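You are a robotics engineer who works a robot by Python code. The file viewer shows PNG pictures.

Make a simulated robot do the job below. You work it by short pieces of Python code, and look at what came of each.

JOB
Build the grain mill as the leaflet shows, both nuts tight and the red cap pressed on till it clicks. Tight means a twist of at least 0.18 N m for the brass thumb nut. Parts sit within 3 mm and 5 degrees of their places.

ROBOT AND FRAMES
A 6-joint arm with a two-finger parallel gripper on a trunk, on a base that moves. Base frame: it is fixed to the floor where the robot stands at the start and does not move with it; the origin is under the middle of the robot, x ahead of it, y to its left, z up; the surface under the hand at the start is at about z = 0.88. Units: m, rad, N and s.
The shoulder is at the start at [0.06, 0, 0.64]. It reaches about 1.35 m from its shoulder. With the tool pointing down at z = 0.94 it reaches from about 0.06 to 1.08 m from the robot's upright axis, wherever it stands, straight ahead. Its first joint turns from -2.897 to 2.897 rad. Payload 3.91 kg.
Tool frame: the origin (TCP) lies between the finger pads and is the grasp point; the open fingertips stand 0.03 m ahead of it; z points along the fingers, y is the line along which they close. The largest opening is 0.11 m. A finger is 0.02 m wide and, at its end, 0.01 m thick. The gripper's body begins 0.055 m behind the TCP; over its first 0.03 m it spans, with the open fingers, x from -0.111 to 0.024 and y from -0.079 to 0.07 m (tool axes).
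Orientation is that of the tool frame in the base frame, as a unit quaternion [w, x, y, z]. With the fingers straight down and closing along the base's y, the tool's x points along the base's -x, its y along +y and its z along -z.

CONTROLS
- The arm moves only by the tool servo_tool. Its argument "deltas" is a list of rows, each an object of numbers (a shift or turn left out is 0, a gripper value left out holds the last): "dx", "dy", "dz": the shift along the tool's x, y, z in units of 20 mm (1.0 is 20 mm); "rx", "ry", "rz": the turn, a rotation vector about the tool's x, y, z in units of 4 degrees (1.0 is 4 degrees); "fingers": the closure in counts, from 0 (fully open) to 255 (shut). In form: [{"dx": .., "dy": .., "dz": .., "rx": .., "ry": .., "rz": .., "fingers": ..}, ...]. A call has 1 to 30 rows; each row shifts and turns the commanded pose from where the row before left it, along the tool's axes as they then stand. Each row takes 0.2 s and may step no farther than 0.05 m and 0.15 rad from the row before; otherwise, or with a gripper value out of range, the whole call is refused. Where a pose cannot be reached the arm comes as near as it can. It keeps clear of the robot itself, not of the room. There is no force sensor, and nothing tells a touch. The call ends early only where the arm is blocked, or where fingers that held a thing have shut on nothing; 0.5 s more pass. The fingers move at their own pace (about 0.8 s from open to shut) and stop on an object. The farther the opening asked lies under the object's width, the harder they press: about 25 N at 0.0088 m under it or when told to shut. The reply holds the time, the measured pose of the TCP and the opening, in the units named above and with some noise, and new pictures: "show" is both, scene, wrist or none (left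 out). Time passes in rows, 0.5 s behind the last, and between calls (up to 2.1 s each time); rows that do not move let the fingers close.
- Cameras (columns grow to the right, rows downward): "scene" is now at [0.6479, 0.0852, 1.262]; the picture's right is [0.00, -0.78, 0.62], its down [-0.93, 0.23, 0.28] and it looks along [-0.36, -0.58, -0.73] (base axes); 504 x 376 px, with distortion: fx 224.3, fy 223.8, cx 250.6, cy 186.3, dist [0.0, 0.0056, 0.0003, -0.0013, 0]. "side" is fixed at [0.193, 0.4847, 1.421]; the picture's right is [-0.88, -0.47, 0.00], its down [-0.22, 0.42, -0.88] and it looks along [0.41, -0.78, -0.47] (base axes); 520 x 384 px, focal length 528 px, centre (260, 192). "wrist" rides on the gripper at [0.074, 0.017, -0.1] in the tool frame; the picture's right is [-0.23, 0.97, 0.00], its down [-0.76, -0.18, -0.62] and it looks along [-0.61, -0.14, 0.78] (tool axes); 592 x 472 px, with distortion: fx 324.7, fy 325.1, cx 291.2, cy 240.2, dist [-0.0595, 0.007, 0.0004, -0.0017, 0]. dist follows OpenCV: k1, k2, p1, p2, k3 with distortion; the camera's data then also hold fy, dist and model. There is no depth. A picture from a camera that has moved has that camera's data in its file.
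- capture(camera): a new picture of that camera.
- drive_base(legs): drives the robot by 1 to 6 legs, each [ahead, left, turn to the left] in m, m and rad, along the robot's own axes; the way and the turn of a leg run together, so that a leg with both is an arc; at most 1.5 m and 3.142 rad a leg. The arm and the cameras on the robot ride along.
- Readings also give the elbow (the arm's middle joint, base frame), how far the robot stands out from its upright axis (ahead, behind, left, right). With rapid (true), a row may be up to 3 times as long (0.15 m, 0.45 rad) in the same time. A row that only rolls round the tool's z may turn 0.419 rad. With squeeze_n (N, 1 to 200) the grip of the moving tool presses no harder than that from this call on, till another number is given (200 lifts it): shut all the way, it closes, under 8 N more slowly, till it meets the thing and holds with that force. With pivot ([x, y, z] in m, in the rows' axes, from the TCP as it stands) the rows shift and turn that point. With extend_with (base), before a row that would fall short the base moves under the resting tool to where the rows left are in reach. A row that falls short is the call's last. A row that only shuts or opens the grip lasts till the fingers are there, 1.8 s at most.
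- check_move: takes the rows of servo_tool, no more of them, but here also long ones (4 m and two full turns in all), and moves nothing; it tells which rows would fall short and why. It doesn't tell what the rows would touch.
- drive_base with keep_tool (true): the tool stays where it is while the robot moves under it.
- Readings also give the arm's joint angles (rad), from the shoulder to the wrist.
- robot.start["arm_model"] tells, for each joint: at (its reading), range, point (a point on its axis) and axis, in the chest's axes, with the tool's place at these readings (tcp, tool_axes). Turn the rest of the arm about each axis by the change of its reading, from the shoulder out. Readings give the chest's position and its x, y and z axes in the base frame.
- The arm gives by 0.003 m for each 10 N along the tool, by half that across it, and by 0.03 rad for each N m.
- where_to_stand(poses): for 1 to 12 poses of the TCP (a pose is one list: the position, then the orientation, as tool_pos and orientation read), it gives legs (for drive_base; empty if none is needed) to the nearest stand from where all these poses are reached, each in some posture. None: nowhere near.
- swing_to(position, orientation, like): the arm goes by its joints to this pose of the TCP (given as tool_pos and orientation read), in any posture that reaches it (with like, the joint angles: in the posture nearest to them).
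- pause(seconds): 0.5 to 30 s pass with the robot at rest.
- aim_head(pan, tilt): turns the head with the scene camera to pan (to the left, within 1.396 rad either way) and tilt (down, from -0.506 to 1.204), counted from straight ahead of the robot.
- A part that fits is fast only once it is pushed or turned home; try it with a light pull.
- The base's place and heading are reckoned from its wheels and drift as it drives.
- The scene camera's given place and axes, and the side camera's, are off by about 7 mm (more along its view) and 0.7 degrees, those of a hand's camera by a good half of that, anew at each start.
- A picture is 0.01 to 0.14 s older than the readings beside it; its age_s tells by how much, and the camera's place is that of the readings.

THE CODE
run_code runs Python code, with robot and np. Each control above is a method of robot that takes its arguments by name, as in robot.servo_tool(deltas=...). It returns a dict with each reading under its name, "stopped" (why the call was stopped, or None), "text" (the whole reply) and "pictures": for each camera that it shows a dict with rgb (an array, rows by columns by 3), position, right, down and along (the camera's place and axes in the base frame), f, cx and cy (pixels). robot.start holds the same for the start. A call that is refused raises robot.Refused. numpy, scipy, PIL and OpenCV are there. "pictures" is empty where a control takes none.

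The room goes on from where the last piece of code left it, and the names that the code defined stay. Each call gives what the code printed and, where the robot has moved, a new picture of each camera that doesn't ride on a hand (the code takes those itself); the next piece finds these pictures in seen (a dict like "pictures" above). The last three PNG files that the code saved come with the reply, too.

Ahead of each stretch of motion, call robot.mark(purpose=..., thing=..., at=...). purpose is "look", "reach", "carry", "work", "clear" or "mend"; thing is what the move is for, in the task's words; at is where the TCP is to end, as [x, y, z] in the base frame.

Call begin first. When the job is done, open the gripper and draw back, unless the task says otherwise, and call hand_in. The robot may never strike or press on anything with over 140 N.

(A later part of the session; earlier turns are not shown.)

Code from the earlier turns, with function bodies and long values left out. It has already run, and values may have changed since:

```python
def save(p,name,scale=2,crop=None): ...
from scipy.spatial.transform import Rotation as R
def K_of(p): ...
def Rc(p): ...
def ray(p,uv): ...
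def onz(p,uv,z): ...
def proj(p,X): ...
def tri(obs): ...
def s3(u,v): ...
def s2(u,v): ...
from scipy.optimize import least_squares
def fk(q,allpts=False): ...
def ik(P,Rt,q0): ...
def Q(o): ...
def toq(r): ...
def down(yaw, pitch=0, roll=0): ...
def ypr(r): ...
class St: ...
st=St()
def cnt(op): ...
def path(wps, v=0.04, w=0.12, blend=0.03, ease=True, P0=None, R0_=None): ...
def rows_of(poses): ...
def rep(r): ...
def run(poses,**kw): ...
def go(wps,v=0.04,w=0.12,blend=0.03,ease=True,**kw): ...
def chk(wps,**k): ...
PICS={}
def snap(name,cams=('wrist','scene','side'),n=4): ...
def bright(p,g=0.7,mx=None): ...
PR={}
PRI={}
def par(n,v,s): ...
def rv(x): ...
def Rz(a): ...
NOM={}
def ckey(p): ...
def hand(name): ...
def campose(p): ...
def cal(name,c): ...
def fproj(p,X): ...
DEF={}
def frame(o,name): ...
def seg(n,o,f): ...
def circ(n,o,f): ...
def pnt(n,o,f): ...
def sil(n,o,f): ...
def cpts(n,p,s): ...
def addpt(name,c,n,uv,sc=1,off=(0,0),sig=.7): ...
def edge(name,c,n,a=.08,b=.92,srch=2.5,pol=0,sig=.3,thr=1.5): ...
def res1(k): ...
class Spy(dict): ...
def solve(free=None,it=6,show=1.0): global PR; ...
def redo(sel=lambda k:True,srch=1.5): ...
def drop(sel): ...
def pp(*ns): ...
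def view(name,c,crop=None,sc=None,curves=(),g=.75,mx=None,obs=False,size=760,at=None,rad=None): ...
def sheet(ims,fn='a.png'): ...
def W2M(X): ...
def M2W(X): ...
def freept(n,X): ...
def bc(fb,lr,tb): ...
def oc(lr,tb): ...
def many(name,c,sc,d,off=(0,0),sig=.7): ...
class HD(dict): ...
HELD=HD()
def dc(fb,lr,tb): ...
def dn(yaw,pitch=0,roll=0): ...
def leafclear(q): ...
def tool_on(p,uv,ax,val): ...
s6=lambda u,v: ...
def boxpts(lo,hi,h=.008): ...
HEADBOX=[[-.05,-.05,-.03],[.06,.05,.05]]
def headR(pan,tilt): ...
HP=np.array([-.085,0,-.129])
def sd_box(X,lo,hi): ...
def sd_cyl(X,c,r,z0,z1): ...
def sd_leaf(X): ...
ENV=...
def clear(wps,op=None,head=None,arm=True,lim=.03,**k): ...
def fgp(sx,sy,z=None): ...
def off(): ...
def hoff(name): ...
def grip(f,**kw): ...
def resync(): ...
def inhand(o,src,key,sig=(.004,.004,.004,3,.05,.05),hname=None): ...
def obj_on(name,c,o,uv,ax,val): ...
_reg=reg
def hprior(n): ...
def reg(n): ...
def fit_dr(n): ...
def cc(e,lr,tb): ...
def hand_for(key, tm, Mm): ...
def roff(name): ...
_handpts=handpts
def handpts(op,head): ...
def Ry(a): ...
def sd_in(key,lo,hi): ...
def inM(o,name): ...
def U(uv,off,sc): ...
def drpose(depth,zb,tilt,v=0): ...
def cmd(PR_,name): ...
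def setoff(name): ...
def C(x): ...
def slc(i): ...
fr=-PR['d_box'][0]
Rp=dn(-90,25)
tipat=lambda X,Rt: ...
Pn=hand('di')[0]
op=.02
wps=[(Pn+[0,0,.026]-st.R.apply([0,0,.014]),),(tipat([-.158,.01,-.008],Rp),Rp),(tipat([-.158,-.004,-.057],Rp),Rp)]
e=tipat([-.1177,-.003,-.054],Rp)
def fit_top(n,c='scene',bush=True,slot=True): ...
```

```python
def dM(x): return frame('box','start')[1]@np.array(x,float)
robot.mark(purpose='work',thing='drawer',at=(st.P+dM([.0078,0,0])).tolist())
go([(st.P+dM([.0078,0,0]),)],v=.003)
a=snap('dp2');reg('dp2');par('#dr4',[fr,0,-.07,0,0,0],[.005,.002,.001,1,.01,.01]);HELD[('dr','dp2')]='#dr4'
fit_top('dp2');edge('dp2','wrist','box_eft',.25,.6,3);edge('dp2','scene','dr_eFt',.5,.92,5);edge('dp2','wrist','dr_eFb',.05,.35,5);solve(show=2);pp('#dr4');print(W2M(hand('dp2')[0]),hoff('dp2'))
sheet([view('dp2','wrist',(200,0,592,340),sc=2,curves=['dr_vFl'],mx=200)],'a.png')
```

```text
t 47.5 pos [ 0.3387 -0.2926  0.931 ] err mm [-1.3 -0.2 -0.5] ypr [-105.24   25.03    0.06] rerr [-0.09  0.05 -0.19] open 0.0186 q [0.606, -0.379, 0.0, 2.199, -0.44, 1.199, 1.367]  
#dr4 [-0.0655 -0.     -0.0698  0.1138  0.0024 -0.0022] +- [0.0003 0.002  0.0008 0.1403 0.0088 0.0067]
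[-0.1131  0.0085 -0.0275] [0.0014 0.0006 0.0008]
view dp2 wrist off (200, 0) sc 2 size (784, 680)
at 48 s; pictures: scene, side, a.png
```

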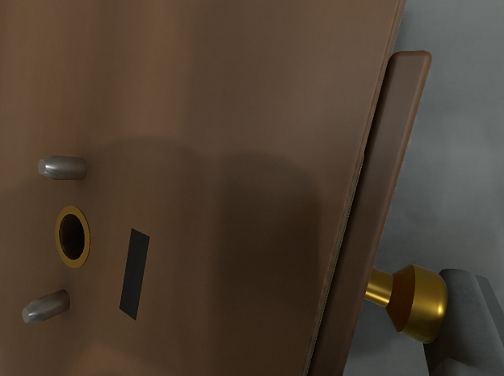

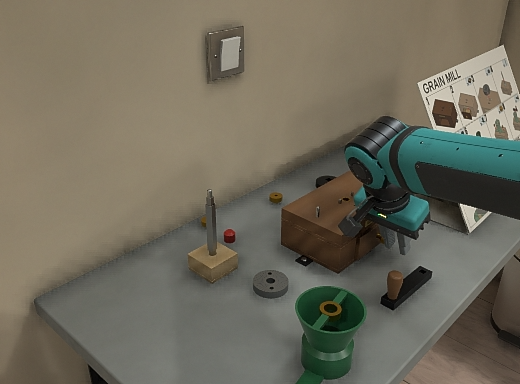

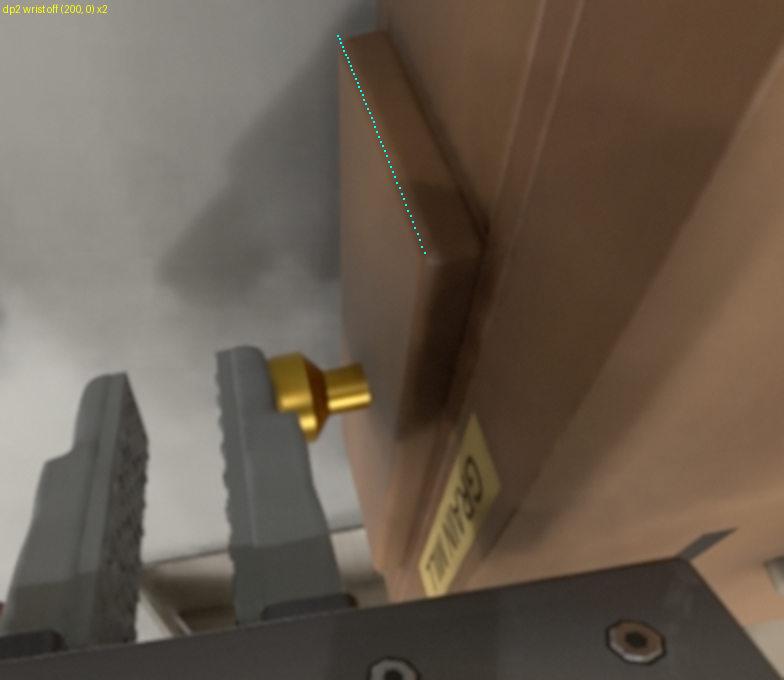

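```python
DEF['dr']='#dr4'
for n in ['start','over','leaf','stg','dpre']: HELD[('dr',n)]='#dr0'
import itertools
def hcorner(i): return HP+headR(*st.cur['head'])@np.array([HEADBOX[i[k]][k] for k in range(3)])
for i in itertools.product((0,1),repeat=3):
    for k in range(3):
        if i[k]==0:
            j=list(i);j[k]=1;seg('hd_%d%d%d_%d'%(*i,k),'tool',lambda i=i,j=tuple(j):(hcorner(i),hcorner(j)))
X=_handpts(.11,(-.672,.372))['head'];Y=X[X[:,2]>-.085];print(X.max(0),Y.min(0),Y.max(0))
sheet([view('over','side',(335,0,425,80),sc=7,curves=['hd_']),view('over','side',at=M2W([-.006,.21,-.065]),rad=24,sc=10),view('start','scene',at=M2W([-.006,.21,-.065]),rad=20,sc=12)],'a.png')
```

```text
[-0.0352  0.0749 -0.0399] [-0.1313 -0.0592 -0.0847] [-0.0352  0.0284 -0.0399]
view over side off (335, 0) sc 7 size (630, 560)
view over side off (245, 257) sc 10 size (480, 480)
view start scene off (197, 160) sc 12 size (480, 480)
at 48 s; pictures: a.png
```

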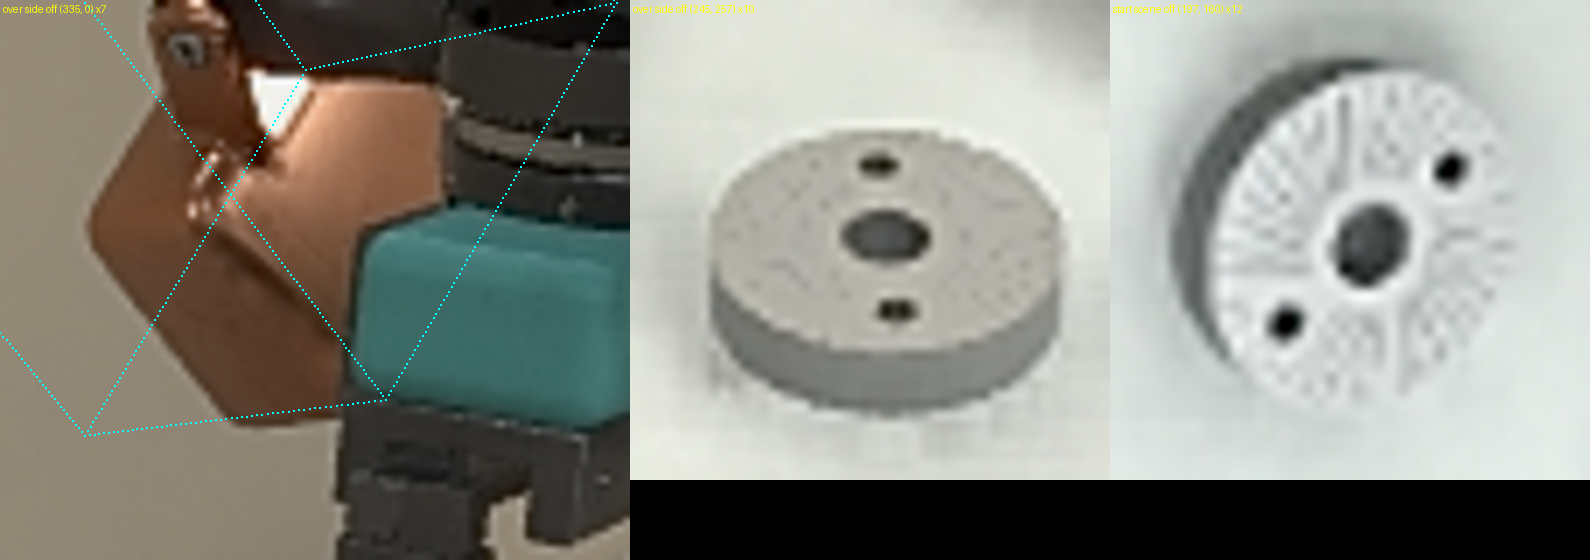

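```python
p=PICS['over']['side'];Ph,Hh=hand('over');Hm=headR(*p['head'])
for w_ in (.02,.03,.04,.05):
    f=lambda x:np.r_[[fproj(p,np.array([Ph+Hh@(HP+Hm@[a_,w_,x[2]])]))[0]-U(uv,(335,0),7) for a_,uv in ((x[0],(86,230)),(x[1],(236,428)))]].ravel()
    s=least_squares(f,[0,.05,.04]);print(w_,s.x,s.fun.round(1),HP+Hm@[s.x[1],w_,s.x[2]],HP+Hm@[s.x[0],w_,s.x[2]],HP+Hm@[s.x[1],-w_,s.x[2]])
par('#gb0',[-.006,.21,-.063,-45,0,0],[.01,.01,.003,20,1e-6,1e-6]);DEF['gb']='#gb0'
par('d_gb',[.029,.013,.0075,.019,.0037],[.002,.002,.001,.0005,.0005])
circ('gb_t','gb',lambda:(0,0,0,PR['d_gb'][0]));circ('gb_b','gb',lambda:(0,0,-PR['d_gb'][1],PR['d_gb'][0]));circ('gb_c','gb',lambda:(0,0,0,PR['d_gb'][2]))
for s,n in ((1,'p'),(-1,'m')):
    circ('gb_h'+n,'gb',lambda s=s:(s*PR['d_gb'][3],0,0,PR['d_gb'][4]));pnt('gbp_'+n,'gb',lambda s=s:(s*PR['d_gb'][3],0,0))
pnt('grey','gb',lambda:[0,0,0]);PR.pop('x_grey',0)
many('over','side',10,dict(gbp_p=(878-630,164),gbp_m=(896-630,310)),(245,257),.4)
many('start','scene',12,dict(gbp_p=(1451-1110,168),gbp_m=(1286-1110,322)),(197,160),.4)
many('over','wrist',2.5,dict(gbp_p=(975,451),gbp_m=(1024,397)));many('start','wrist',2,dict(gbp_p=(86,153),gbp_m=(109,101)))
solve(show=2)
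edge('over','side','gb_t',.25,.75);edge('over','side','gb_b',-.22,.22);edge('over','side','gb_t',-.2,.2);edge('start','scene','gb_t',-.2,.2)
solve(show=2);pp('#gb0','d_gb')
```

```text
0.02 [0.0334 0.0916 0.049 ] [-0.3  0.2  0.3 -0.2] [-0.0973 -0.0486 -0.0358] [-0.1185 -0.0148 -0.0783] [-0.0973 -0.0799 -0.0607]
0.03 [0.025  0.0819 0.0357] [-0.3  0.2  0.3 -0.2] [-0.0885 -0.0321 -0.0405] [-0.1092  0.0009 -0.0819] [-0.0885 -0.0791 -0.0778]
0.04 [0.0166 0.0722 0.0225] [-0.3  0.2  0.3 -0.2] [-0.0797 -0.0156 -0.0451] [-0.0999  0.0166 -0.0856] [-0.0797 -0.0782 -0.0949]
0.05 [0.0083 0.0625 0.0092] [-0.3  0.2  0.3 -0.2] [-0.0709  0.0008 -0.0497] [-0.0906  0.0322 -0.0892] [-0.0709 -0.0774 -0.112 ]
#gb0 [ -0.0052   0.2087  -0.0646 -42.9577   0.       0.    ] +- [0.0003 0.0004 0.0004 0.8414 0.     0.    ]
d_gb [0.029  0.0128 0.0075 0.019  0.0037] +- [0.0002 0.0004 0.001  0.0003 0.0005]
at 48 s; pictures: none, as the robot has not moved
```

```python
HEADBOX=[[-.015,-.031,-.012],[.086,.031,.037]]
ENV['drawer']=lambda X:np.minimum(sd_box(X,[-.074,-.059,-.07],[-.065,.059,-.0245]),sd_box(X,[-.096,-.01,-.057],[-.07,.01,-.037]))
st.o=np.array([.0002,.0006,.001]);st.ro=R.identity()
g=PR['#gb0'];Rb=dn(g[3]);Pb=M2W([g[0],g[1],-.077+.002+.03])
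wps=[(M2W([-.13,.012,-.015])+st.o,Rp),(M2W([-.12,.05,.06])+st.o,dn(-82,17),cnt(.04)),(Pb+[0,0,.10]+st.o,Rb,cnt(.076)),(Pb+[0,0,.04]+st.o,Rb)]
clear(wps+[(Pb,)],head=(0,.45),lim=.035,blend=.035)
```

```text
{('finger', 'table'): (0.002, 0.96), ('finger', 'box'): (0.0276, 0.36), ('finger', 'block'): (0.0157, 0.96), ('finger', 'crank'): (0.0236, 0.04), ('finger', 'drawer'): (0.0015, 0.0), ('body', 'box'): (0.0174, 0.0), ('head', 'box'): (0.0216, 0.96)}
forearm axis-leaflet 0.27 qmin [ 0.28 -0.42  0.    1.94 -0.44  1.21  0.73] qmax [ 0.61 -0.22  0.    2.2   0.    1.46  1.36]
at 48 s; pictures: none, as the robot has not moved
```

```python
robot.mark(purpose='reach',thing='grey burr',at=Pb.tolist())
go(wps,v=[.02,.035,.04,.025],blend=.035)
r=robot.aim_head(pan=0,tilt=0.45);rep(r);st.hid=3
a=snap('g1');reg('g1')
PR['c_scene_3'][:]=[-.002,-.002,.004,-.006,.005,0]
sheet([view('g1','scene',sc=1.6,curves=['gb_','fg_'],mx=220),view('g1','wrist',(100,0,592,340),sc=1.6,curves=['gb_'],mx=220)],'a.png')
sheet([view('g1','side',(150,100,400,330),sc=3,curves=['hd_'])],'b.png')
```

```text
t 50.8 pos [ 0.494  -0.1256  0.9543] err mm [-1.1  1.6  0.2] ypr [-58.15   0.04   0.16] rerr [ 0.04 -0.16 -0.12] open 0.0758 q [0.284, -0.239, 0.0, 2.018, 0.002, 1.361, 0.73]  
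t 52.1 pos [ 0.4938 -0.1253  0.9538] err mm [-1.3  1.9 -0.3] ypr [-58.15   0.04   0.16] rerr [ 0.04 -0.16 -0.12] open 0.0758 q [0.284, -0.241, 0.0, 2.018, 0.002, 1.36, 0.73]  
view g1 scene off (0, 0) sc 1.6 size (806, 601)
view g1 wrist off (100, 0) sc 1.6 size (787, 544)
view g1 side off (150, 100) sc 3 size (750, 690)
at 52 s; pictures: scene, side, a.png, b.png
```

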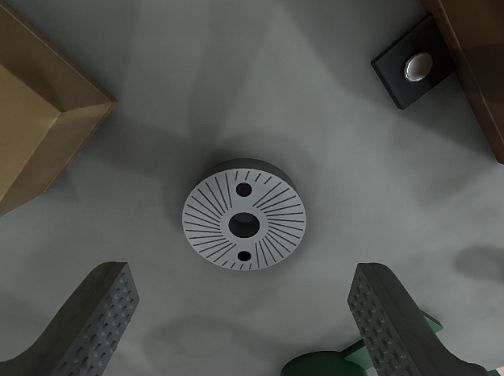

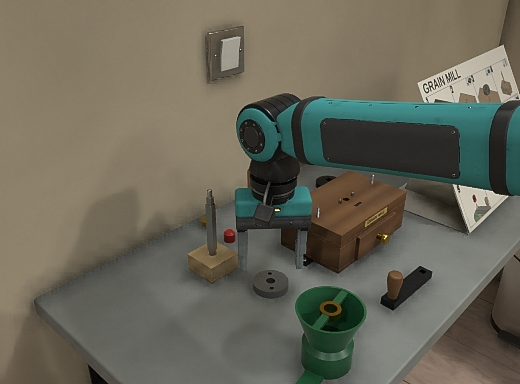

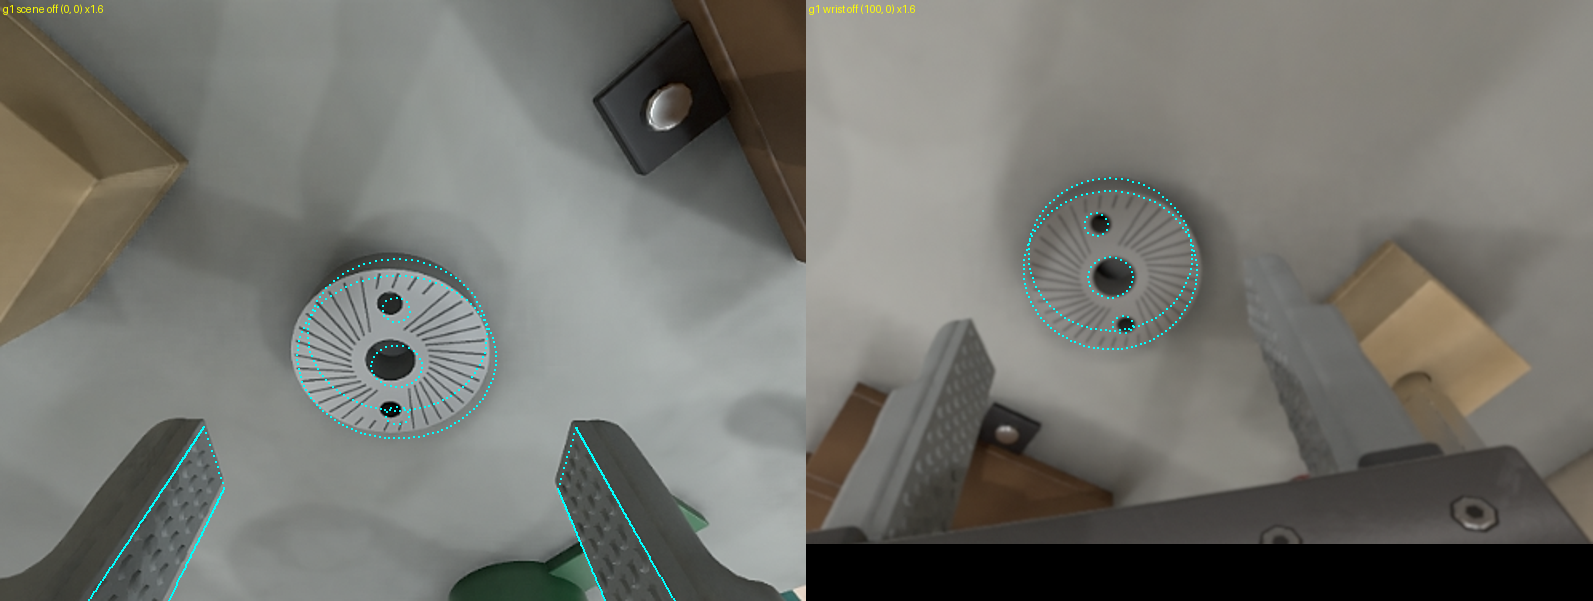

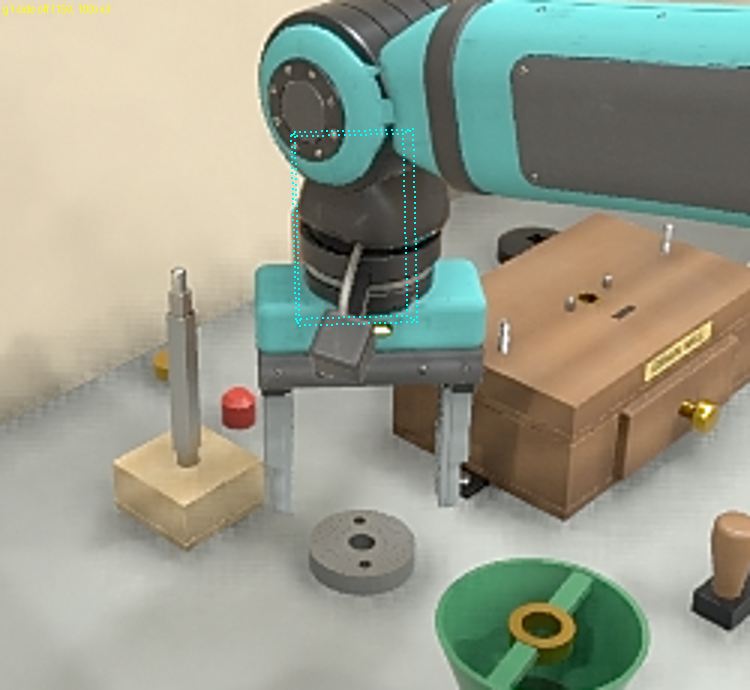

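```python
many('g1','scene',1.6,dict(grey=(390,360),gbp_p=(390,303),gbp_m=(390,409),fgp_pm=(203,419),fgp_pp=(224,482),fgp_mm=(572,421),fgp_mp=(556,484)),sig=1)
many('g1','wrist',1.6,dict(grey=(1114-806,276),gbp_p=(1126-806,324),gbp_m=(1100-806,223)),(100,0),sig=1)
solve(show=2)
def fit_gb(n,held=False,s=2):
    for c in ('scene','wrist'):
        for k in ('gb_c','gb_hp','gb_hm'): edge(n,c,k,0,.97,s)
    if held: edge(n,'scene','gb_t',-.15,.15,s);edge(n,'scene','gb_t',.38,.62,s)
    else: edge(n,'scene','gb_t',0,.97,s)
    edge(n,'scene','gb_b',-.1,.1,s);edge(n,'wrist','gb_b',-.15,.15,s)
fit_gb('g1')
for e in ['pp','mp']: edge('g1','scene','fg_'+e,.05,.35)
for e in ['tp','tm']: edge('g1','scene','fg_'+e,.15,.85);edge('g1','wrist','fg_'+e,.15,.85)
solve(show=2);redo(lambda k:k[0]=='g1');drop(lambda k:k[0]=='g1' and k[2] in('grey','gbp_p','gbp_m'));solve(show=1.5)
pp('#gb0','d_gb','c_scene_3','c_wrist','d_fg','h_g1');setoff('g1')
P,H=hand('g1');print('burr in tool',(frame('gb','g1')[0]-P)@H)
```

```text
#gb0 [ -0.0051   0.2089  -0.0645 -43.4554   0.       0.    ] +- [0.0003 0.0004 0.0004 0.1733 0.     0.    ]
d_gb [0.029  0.013  0.0073 0.019  0.0033] +- [0.0001 0.0002 0.     0.0001 0.    ]
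c_scene_3 [-0.0009 -0.0026  0.0028 -0.0076  0.0047  0.0005] +- [0.0002 0.0004 0.0004 0.0025 0.0038 0.0031]
c_wrist [0.0007 0.002  0.0017 0.     0.0014 0.0058] +- [0.0002 0.0002 0.0004 0.0008 0.0007 0.001 ]
d_fg [0.0008 0.0097 0.0294] +- [0.0001 0.0001 0.0004]
h_g1 [-0.0005 -0.0006 -0.0004 -0.001   0.0004  0.0005] +- [0.0003 0.0004 0.0004 0.0012 0.0013 0.0013]
offset mm [ 1.8 -1.3  0.7] deg [0.01 0.13 0.09]
burr in tool [-0.0026  0.0006  0.0598]
at 52 s; pictures: none, as the robot has not moved
```

```python
g=PR['#gb0'];Rb=dn(g[3]);Pb=M2W([g[0],g[1],-.0773+.0015+.03])
robot.mark(purpose='reach',thing='grey burr',at=Pb.tolist())
go([(Pb+.7*st.o,st.ro*Rb,cnt(.072))],v=.016)
grip(255)
robot.mark(purpose='carry',thing='grey burr',at=M2W([0,0,.032]).tolist())
go([(st.P+[0,0,.05],)],v=.014)
a=snap('g2',cams=('wrist','scene'));reg('g2')
par('@gb',[0,0,-.0185,0,0,0],[.004,.004,.004,3,.03,.03]);HELD[('gb','g2')]='@gb'
sheet([view('g2','scene',(100,150,400,376),sc=2.5,curves=['gb_'],mx=220),view('g2','wrist',(170,90,450,340),sc=2.5,curves=['gb_'],mx=220)],'a.png')
```

```text
t 53.3 pos [ 0.4958 -0.1291  0.9116] err mm [-0.8 -0.4 -1.2] ypr [-58.15   0.04   0.16] rerr [ 0.03 -0.29  0.32] open 0.0728 q [0.288, -0.222, 0.0, 2.077, 0.002, 1.283, 0.724]  
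t 54.3 pos [ 0.4962 -0.1286  0.9127] err mm [-0.4  0.1 -0.1] ypr [-58.41   0.1    0.06] rerr [-0.07 -0.23  0.06] open 0.0573 q [0.288, -0.222, 0.0, 2.079, 0.002, 1.283, 0.731]  
t 56.0 pos [ 0.4962 -0.1288  0.9622] err mm [-0.4 -0.1 -0.6] ypr [-58.41  -0.06   0.1 ] rerr [ 0.09 -0.19  0.06] open 0.0573 q [0.288, -0.236, 0.0, 1.998, 0.002, 1.379, 0.73]  
view g2 scene off (100, 150) sc 2.5 size (750, 565)
view g2 wrist off (170, 90) sc 2.5 size (700, 625)
at 56 s; pictures: scene, side, a.png
```

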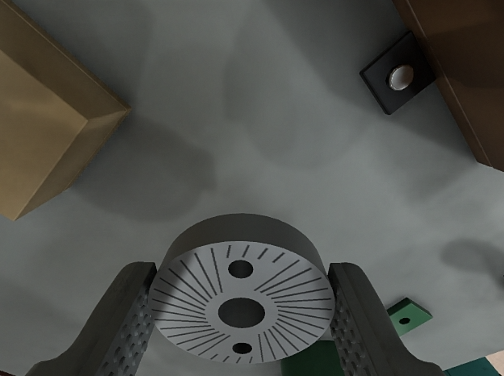

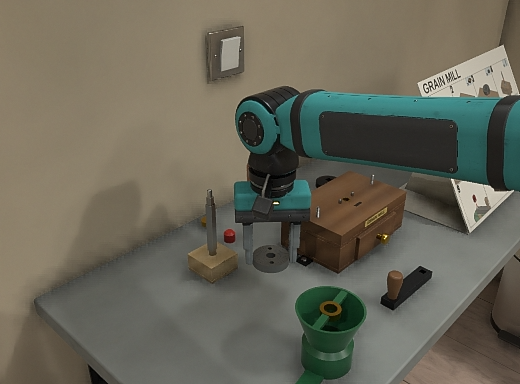

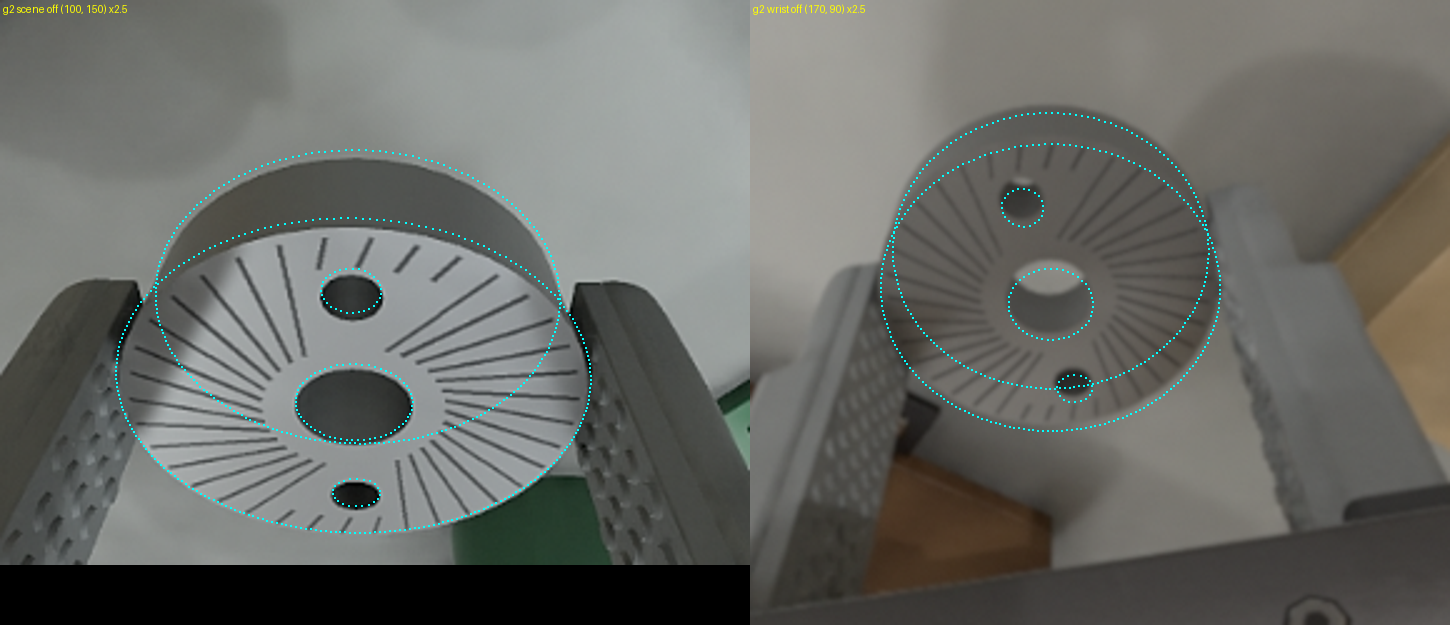

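```python
for s in (5,2,1.5): fit_gb('g2',True,s);solve(free=['@gb'] if s>2 else None,show=2)
pp('@gb','d_gb','c_scene_3')
st.held=('@gb',boxpts([-.029,-.029,-.013],[.029,.029,0]))
gbp=lambda gap:hand_for('@gb',[0,0,.013+gap],Rz(-90))
st.o=np.array([.0006,.0002,.0008]);st.ro=R.from_rotvec(np.radians([0,.1,0]))
wps=[(st.P+[0,0,.085],),C(gbp(.055)),C(gbp(.03))]
clear(wps,op=.058,lim=.02,blend=.04)
go(wps,v=[.028,.03,.018],blend=.04)
a=snap('g3');reg('g3');HELD[('gb','g3')]='@gb'
par('d_stud',[.085,.003,.02],[.002,.0005,.002])
for s,n in ((1,'l'),(-1,'r')):
    circ('stud_t'+n,'box',lambda s=s:(0,s*PR['d_stud'][0],PR['d_stud'][2],.002))
    circ('stud_b'+n,'box',lambda s=s:(0,s*PR['d_stud'][0],0,PR['d_stud'][1]))
    for e in (1,-1): sil('stud_s%s%d'%(n,e),'box',lambda s=s,e=e:(0,s*PR['d_stud'][0],0,PR['d_stud'][1],.017,PR['d_stud'][1],e))
cv=['box_eft','box_ebt','box_elt','box_ert','pin_','bush','slot_','stud']
sheet([view('g3','scene',sc=1.6,curves=cv,mx=220),view('g3','wrist',(60,0,552,340),sc=1.6,curves=cv,mx=220)],'a.png')
```

```text
@gb [-0.0013  0.     -0.0188 -0.3407 -0.0019 -0.0012] +- [0.0001 0.     0.0004 0.1135 0.0034 0.0029]
d_gb [0.029  0.013  0.0073 0.019  0.0034] +- [0.0001 0.0001 0.     0.     0.    ]
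c_scene_3 [-0.0009 -0.0027  0.0029 -0.0082  0.0053  0.0013] +- [0.0002 0.0002 0.0004 0.0014 0.0028 0.0017]
{}
forearm axis-leaflet 0.182 qmin [ 0.29 -0.24  0.    1.79 -0.    1.39  0.73] qmax [ 0.71 -0.15  0.    1.98  0.    1.53  1.12]
t 59.8 pos [ 0.4448 -0.332   1.0204] err mm [-1.2 -0.1 -0.3] ypr [-104.54    0.07    0.09] rerr [-0.13 -0.05  0.23] open 0.0573 q [0.712, -0.152, 0.0, 1.817, 0.002, 1.471, 1.115]  
view g3 scene off (0, 0) sc 1.6 size (806, 601)
view g3 wrist off (60, 0) sc 1.6 size (787, 544)
at 60 s; pictures: scene, side, a.png
```

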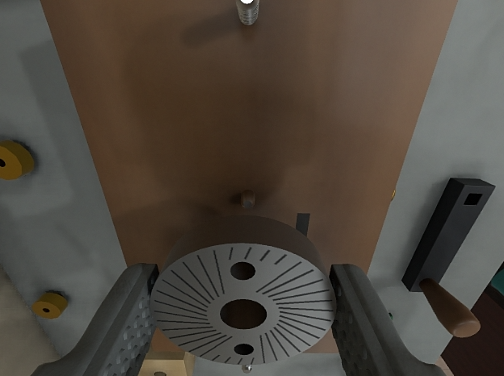

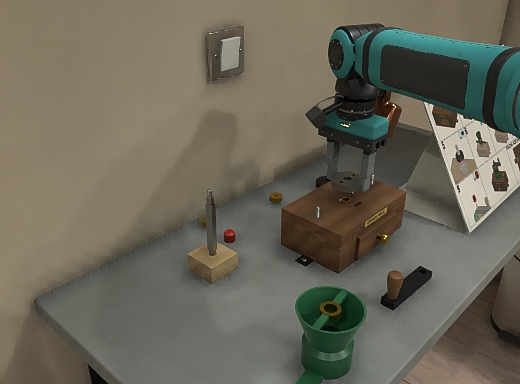

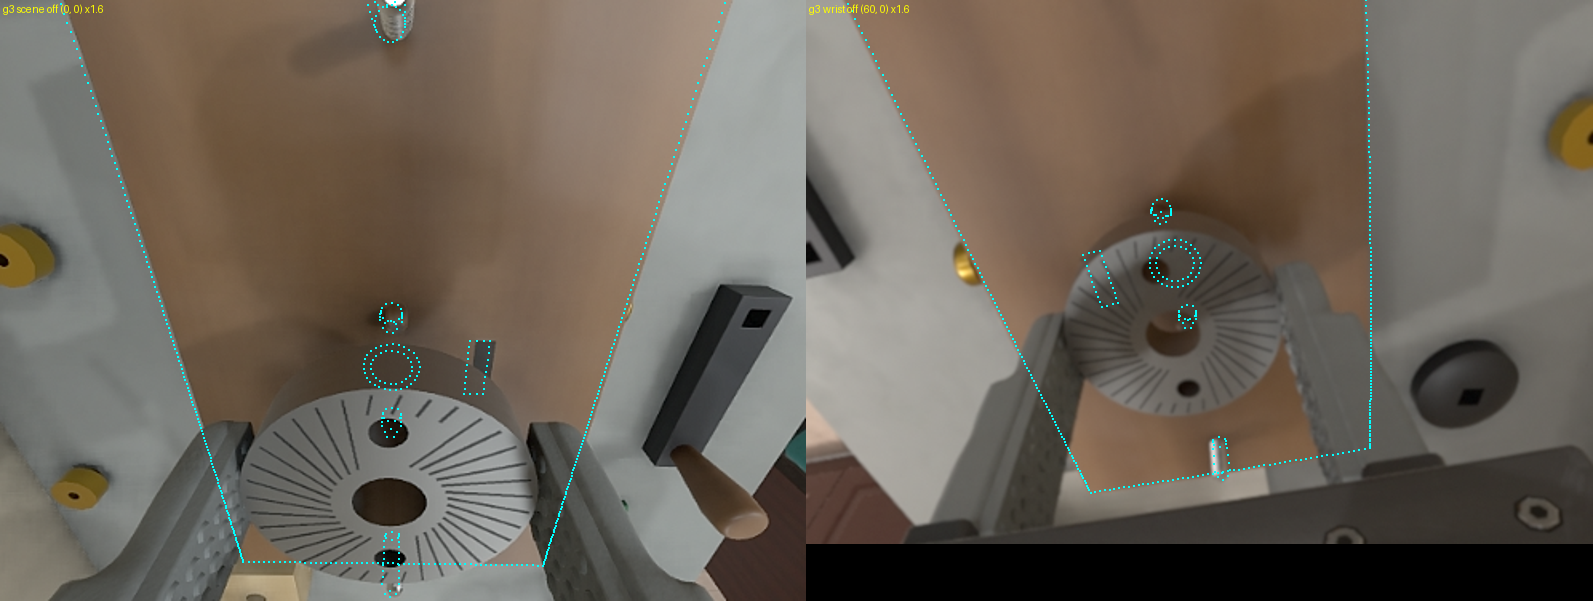

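```python
for n in PICS:
    if 'scene' in PICS[n]:
        p=PICS[n]['scene'];print(n,p['head'],np.round(np.degrees(R.from_matrix((Rc(PICS[n]['wrist'])@NOM['c_wrist'][1].T).T@Rc(p)@NOM[ckey(p)][1].T).as_rotvec()),2))
def campose(p):
    k=ckey(p);d=PR[k];t=NOM[k][0]+d[:3];M=rv(d[3:])@NOM[k][1]
    if p['cam']=='side': return t,M
    if p['cam']=='scene':
        s=PR['s_'+p['name']];pa=p['head'][0];S=rv(np.array([-s[0],0,0])+s[1]*np.array([0,np.cos(pa),-np.sin(pa)]));t=HP+S@(t-HP);M=S@M
    P,H=hand(p['name']);return P+H@t,H@M
for n in PICS: par('s_'+n,[0,0],.004)
def reg(n): _reg(n);hprior(n);PR['h_'+n]=PRI['h_'+n][0].copy();par('s_'+n,[0,0],.004)
def fit_fg(n,s=3):
    for e in ['pp','mp']: edge(n,'scene','fg_'+e,.05,.35,s)
    for e in ['tp','tm']: edge(n,'scene','fg_'+e,.15,.85,s)
for s in (4,2): fit_gb('g3',True,s);solve(free=['s_g3'],show=3)
def fit_g(n,s):
    edge(n,'scene','box_eft',.45,.9,s);edge(n,'scene','box_ebt',.45,.9,s);edge(n,'wrist','box_eft',.1,.4,s);edge(n,'wrist','box_ebt',.15,.65,s);edge(n,'wrist','box_ert',.03,.3,s)
    edge(n,'scene','slot_2',.2,.8,min(s,3));edge(n,'scene','slot_3',.05,.4,min(s,3))
for s in (5,2): fit_g('g3',s);solve(free=['s_g3','h_g3'],show=3)
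edge('g3','scene','stud_br',.3,.7,2)
solve(show=2);pp('s_g1','s_g2','s_g3','h_g3','@gb','d_stud','d_box');print(inM('gb','g3'));setoff('g3')
sheet([view('g3','scene',(200,170,330,260),sc=6,curves=['pin_tr','pin_br','slot_']),view('g3','wrist',(220,100,340,190),sc=6,curves=['pin_tl','pin_bl'])],'a.png')
```

```text
start [-0.672, 0.372] [0. 0. 0.]
over [-0.672, 0.372] [-0.07 -0.03  0.17]
leaf [0.0, -0.152] [-0.17 -0.04  0.01]
stg [0.497, 0.497] [-0.08  0.1  -0.05]
dpre [0.497, 0.497] [-0.08  0.08  0.01]
dg [0.497, 0.497] [-0.08  0.1  -0.01]
d2 [0.497, 0.497] [-0.06  0.06  0.07]
d3 [0.497, 0.497] [-0.15  0.09 -0.06]
dl [0.497, 0.497] [-0.08  0.08  0.02]
dl2 [0.497, 0.497] [-0.03  0.12 -0.07]
ds [0.497, 0.497] [-0.13  0.07 -0.05]
dm [0.497, 0.497] [-0.08  0.14 -0.03]
di [0.497, 0.497] [-0.03  0.04 -0.07]
dp [0.497, 0.497] [-0.15  0.03  0.02]
dp2 [0.497, 0.497] [-0.09  0.09  0.02]
g1 [-0.002, 0.452] [-0.06  0.06  0.05]
g2 [-0.002, 0.452] [-0.03 -0.    0.06]
g3 [-0.002, 0.452] [-0.06 -0.02  0.09]
s_g1 [-0.0007  0.0016] +- [0.0023 0.0023]
s_g2 [-0.0011  0.0009] +- [0.0023 0.0023]
s_g3 [ 0.0028 -0.0016] +- [0.0023 0.0023]
h_g3 [ 0.0008  0.0003 -0.0005  0.0004  0.0011 -0.0016] +- [0.0003 0.0004 0.0003 0.0011 0.0012 0.001 ]
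@gb [-0.0013  0.     -0.019  -0.3427 -0.0016 -0.002 ] +- [0.0001 0.     0.0004 0.0854 0.0025 0.0019]
d_stud [0.0848 0.0032 0.02  ] +- [0.0002 0.0001 0.002 ]
d_box [0.0651 0.0646 0.1045 0.0771] +- [0.0001 0.0001 0.0001 0.0002]
(array([0.0003, 0.0005, 0.043 ]), array([-89.9227,  -0.1812,  -0.0694]))
offset mm [ 0.4 -0.1  0.8] deg [ 0.11 -0.02 -0.14]
view g3 scene off (200, 170) sc 6 size (780, 540)
view g3 wrist off (220, 100) sc 6 size (720, 540)
at 60 s; pictures: a.png
```

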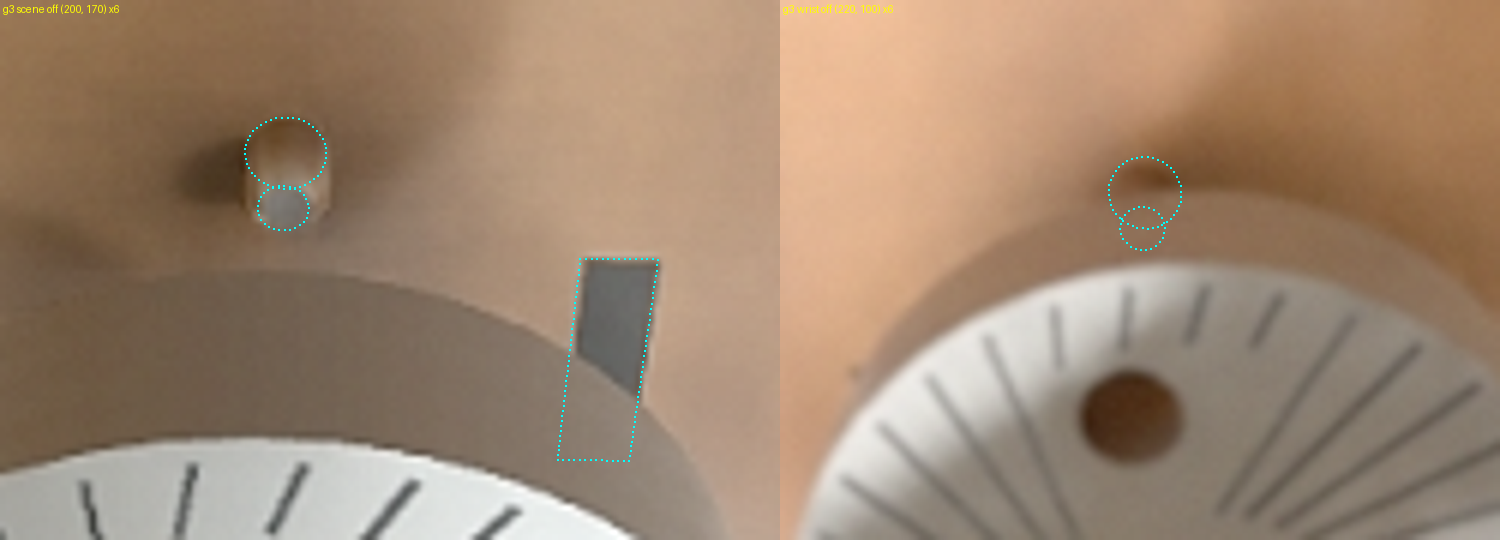

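```python
go([C(gbp(.011)),C(gbp(.003))],v=[.009,.003],blend=0)
a=snap('g4');reg('g4');HELD[('gb','g4')]='@gb'
for s in (4,2): fit_gb('g4',True,s);solve(free=['s_g4'],show=3)
def fit_g(n,s):
    edge(n,'scene','box_eft',.55,.9,s);edge(n,'scene','box_ebt',.55,.9,s);edge(n,'wrist','box_eft',.1,.4,s);edge(n,'wrist','box_ebt',.15,.6,s);edge(n,'wrist','box_ert',.1,.35,s)
    if s<3: edge(n,'scene','stud_br',.3,.7,3)
for s in (5,2): fit_g('g4',s);solve(free=['s_g4','h_g4'],show=3)
print(inM('gb','g4'),hoff('g4'))
sheet([view('g4','scene',sc=1.4,curves=['box_eft','box_ebt','gb_h','stud_b'],mx=220),view('g4','side',(300,160,400,230),sc=7,curves=['gb_b'])],'a.png')
```

```text
t 61.3 pos [ 0.4464 -0.3322  0.9915] err mm [ 0.9  0.1 -2.2] ypr [-104.7     0.07    0.09] rerr [-0.29  0.07  0.15] open 0.0573 q [0.712, -0.148, 0.0, 1.866, 0.0, 1.422, 1.115]  
no edge ('g4', 'wrist', 'box_ert', 0.1)
large residuals [(('g4', 'scene', 'box_eft'), -3.4)]
no edge ('g4', 'wrist', 'box_ert', 0.1)
no edge ('g4', 'scene', 'stud_br', 0.3)
(array([ 0.0002, -0.0001,  0.0156]), array([-89.9684,  -0.2235,  -0.0579])) [ 0.0002 -0.      0.0011]
view g4 scene off (0, 0) sc 1.4 size (705, 526)
view g4 side off (300, 160) sc 7 size (700, 490)
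at 61 s; pictures: scene, side, a.png
```

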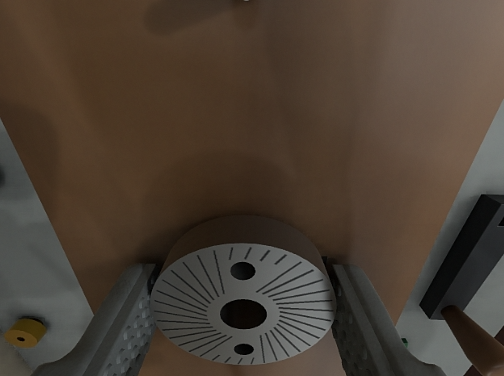

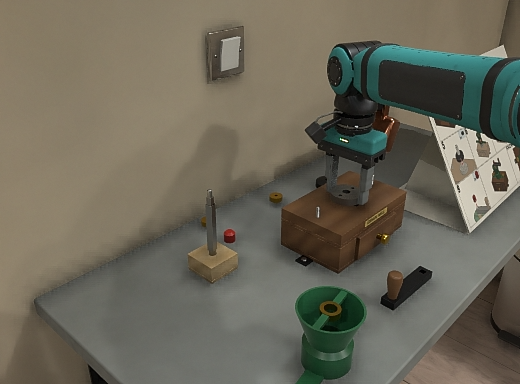

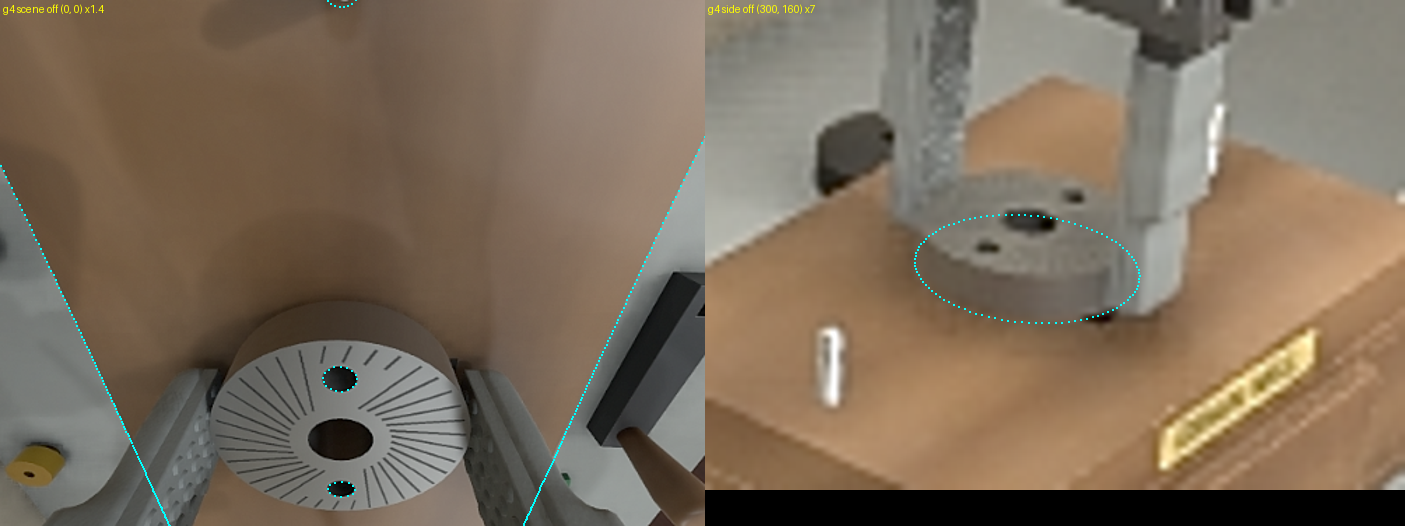

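```python
robot.mark(purpose='work',thing='grey burr',at=gbp(0)[0].tolist())
go([(st.P+[0,0,-.0042],)],v=.002)
robot.mark(purpose='clear',thing='grey burr',at=(st.P+[0,0,.05]).tolist())
grip(cnt(.07))
a=snap('g5');reg('g5')
X=M2W([.097,.242,.02])
sheet([view('over','side',(180,180,245,290),sc=7),view('start','scene',(190,95,275,150),sc=7).rotate(90,expand=True),view('start','wrist',(25,115,135,215),sc=6)],'a.png')
```

```text
t 62.1 pos [ 0.4454 -0.3316  0.9902] err mm [-0.1  0.7  0.7] ypr [-104.7     0.07    0.09] rerr [-0.29  0.07  0.15] open 0.0573 q [0.71, -0.148, 0.0, 1.869, 0.0, 1.417, 1.115]  
t 62.7 pos [ 0.4462 -0.33    0.987 ] err mm [ 0.7  2.3 -2.5] ypr [-104.7    -0.09    0.07] rerr [-0.13  0.05  0.15] open 0.0702 q [0.71, -0.148, 0.0, 1.873, 0.002, 1.415, 1.115]  
view over side off (180, 180) sc 7 size (455, 770)
view start scene off (190, 95) sc 7 size (595, 385)
view start wrist off (25, 115) sc 6 size (660, 600)
at 63 s; pictures: scene, side, a.png
```

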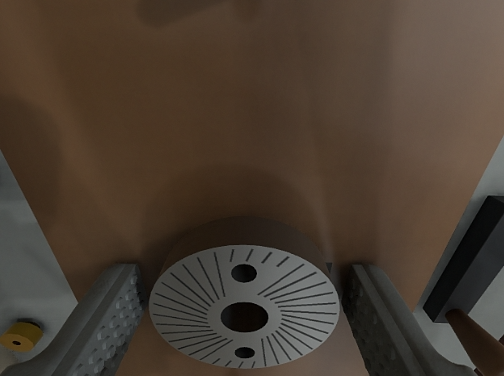

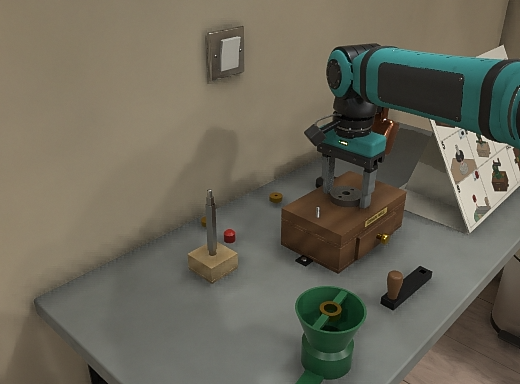

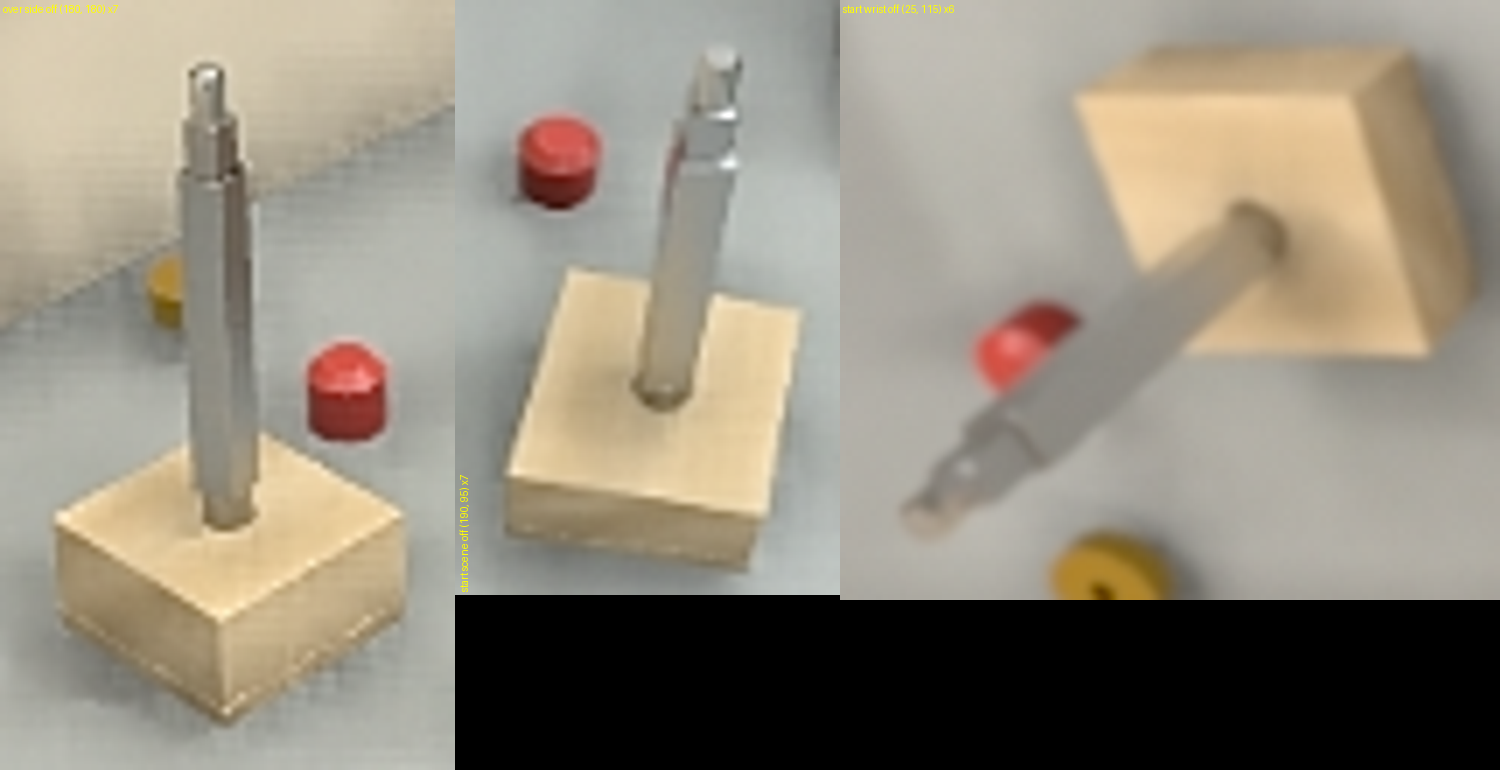

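```python
st.held=None;DEF['gb']='#gb1';par('#gb1',[0,0,.013,-90,0,0],[.001,.001,.002,2,.01,.01])
for n in ['start','over','g1']: HELD[('gb',n)]='#gb0'
drop(lambda k:k[:3]==('g4','scene','stud_br'))
for s in (5,2): fit_gb('g5',True,s);fit_fg('g5');fit_g('g5',max(s,3));solve(free=['s_g5','h_g5','#gb1'],show=3)
solve(show=2);pp('#gb1');sh=W2M(PR['x_shtop']);print(sh)
st.o=np.array([.0005,0,.0009]);st.ro=R.identity()
robot.mark(purpose='reach',thing='shaft',at=M2W([sh[0],sh[1],.045]).tolist())
wps=[(st.P+[0,0,.06],),C((M2W([.05,.125,.15]),dn(-80),cnt(.05))),C((M2W([sh[0],sh[1],.128]),dn(-72),cnt(.036)))]
clear(wps,lim=.03,blend=.05)
go(wps,v=[.025,.04,.035],blend=.05)
a=snap('s1');reg('s1')
sheet([view('s1','scene',(150,110,350,310),sc=4,curves=['shtop']),view('s1','wrist',(190,40,390,240),sc=4,curves=['shtop'])],'a.png')
```

```text
no edge ('g5', 'wrist', 'box_ert', 0.1)
no edge ('g5', 'wrist', 'box_ert', 0.1)
#gb1 [  0.0003   0.0004   0.0133 -89.942   -0.0024  -0.0005] +- [0.0001 0.0006 0.0001 0.1085 0.0019 0.0031]
[0.0986 0.2409 0.0762]
{('finger', 'box'): (0.0089, 0.0), ('finger', 'shaft'): (0.0221, 0.96)}
forearm axis-leaflet 0.172 qmin [ 0.22 -0.15  0.    1.61  0.    1.43  1.12] qmax [ 0.71 -0.06  0.    1.86  0.    1.62  1.3 ]
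t 65.6 pos [ 0.6045 -0.1239  1.086 ] err mm [ 0.5  0.1 -0.7] ypr [-87.16   0.08  -0.08] rerr [-0.08  0.08 -0.1 ] open 0.0375 q [0.222, -0.063, 0.0, 1.611, -0.002, 1.59, 1.299]  
view s1 scene off (150, 110) sc 4 size (800, 800)
view s1 wrist off (190, 40) sc 4 size (800, 800)
at 66 s; pictures: scene, side, a.png
```

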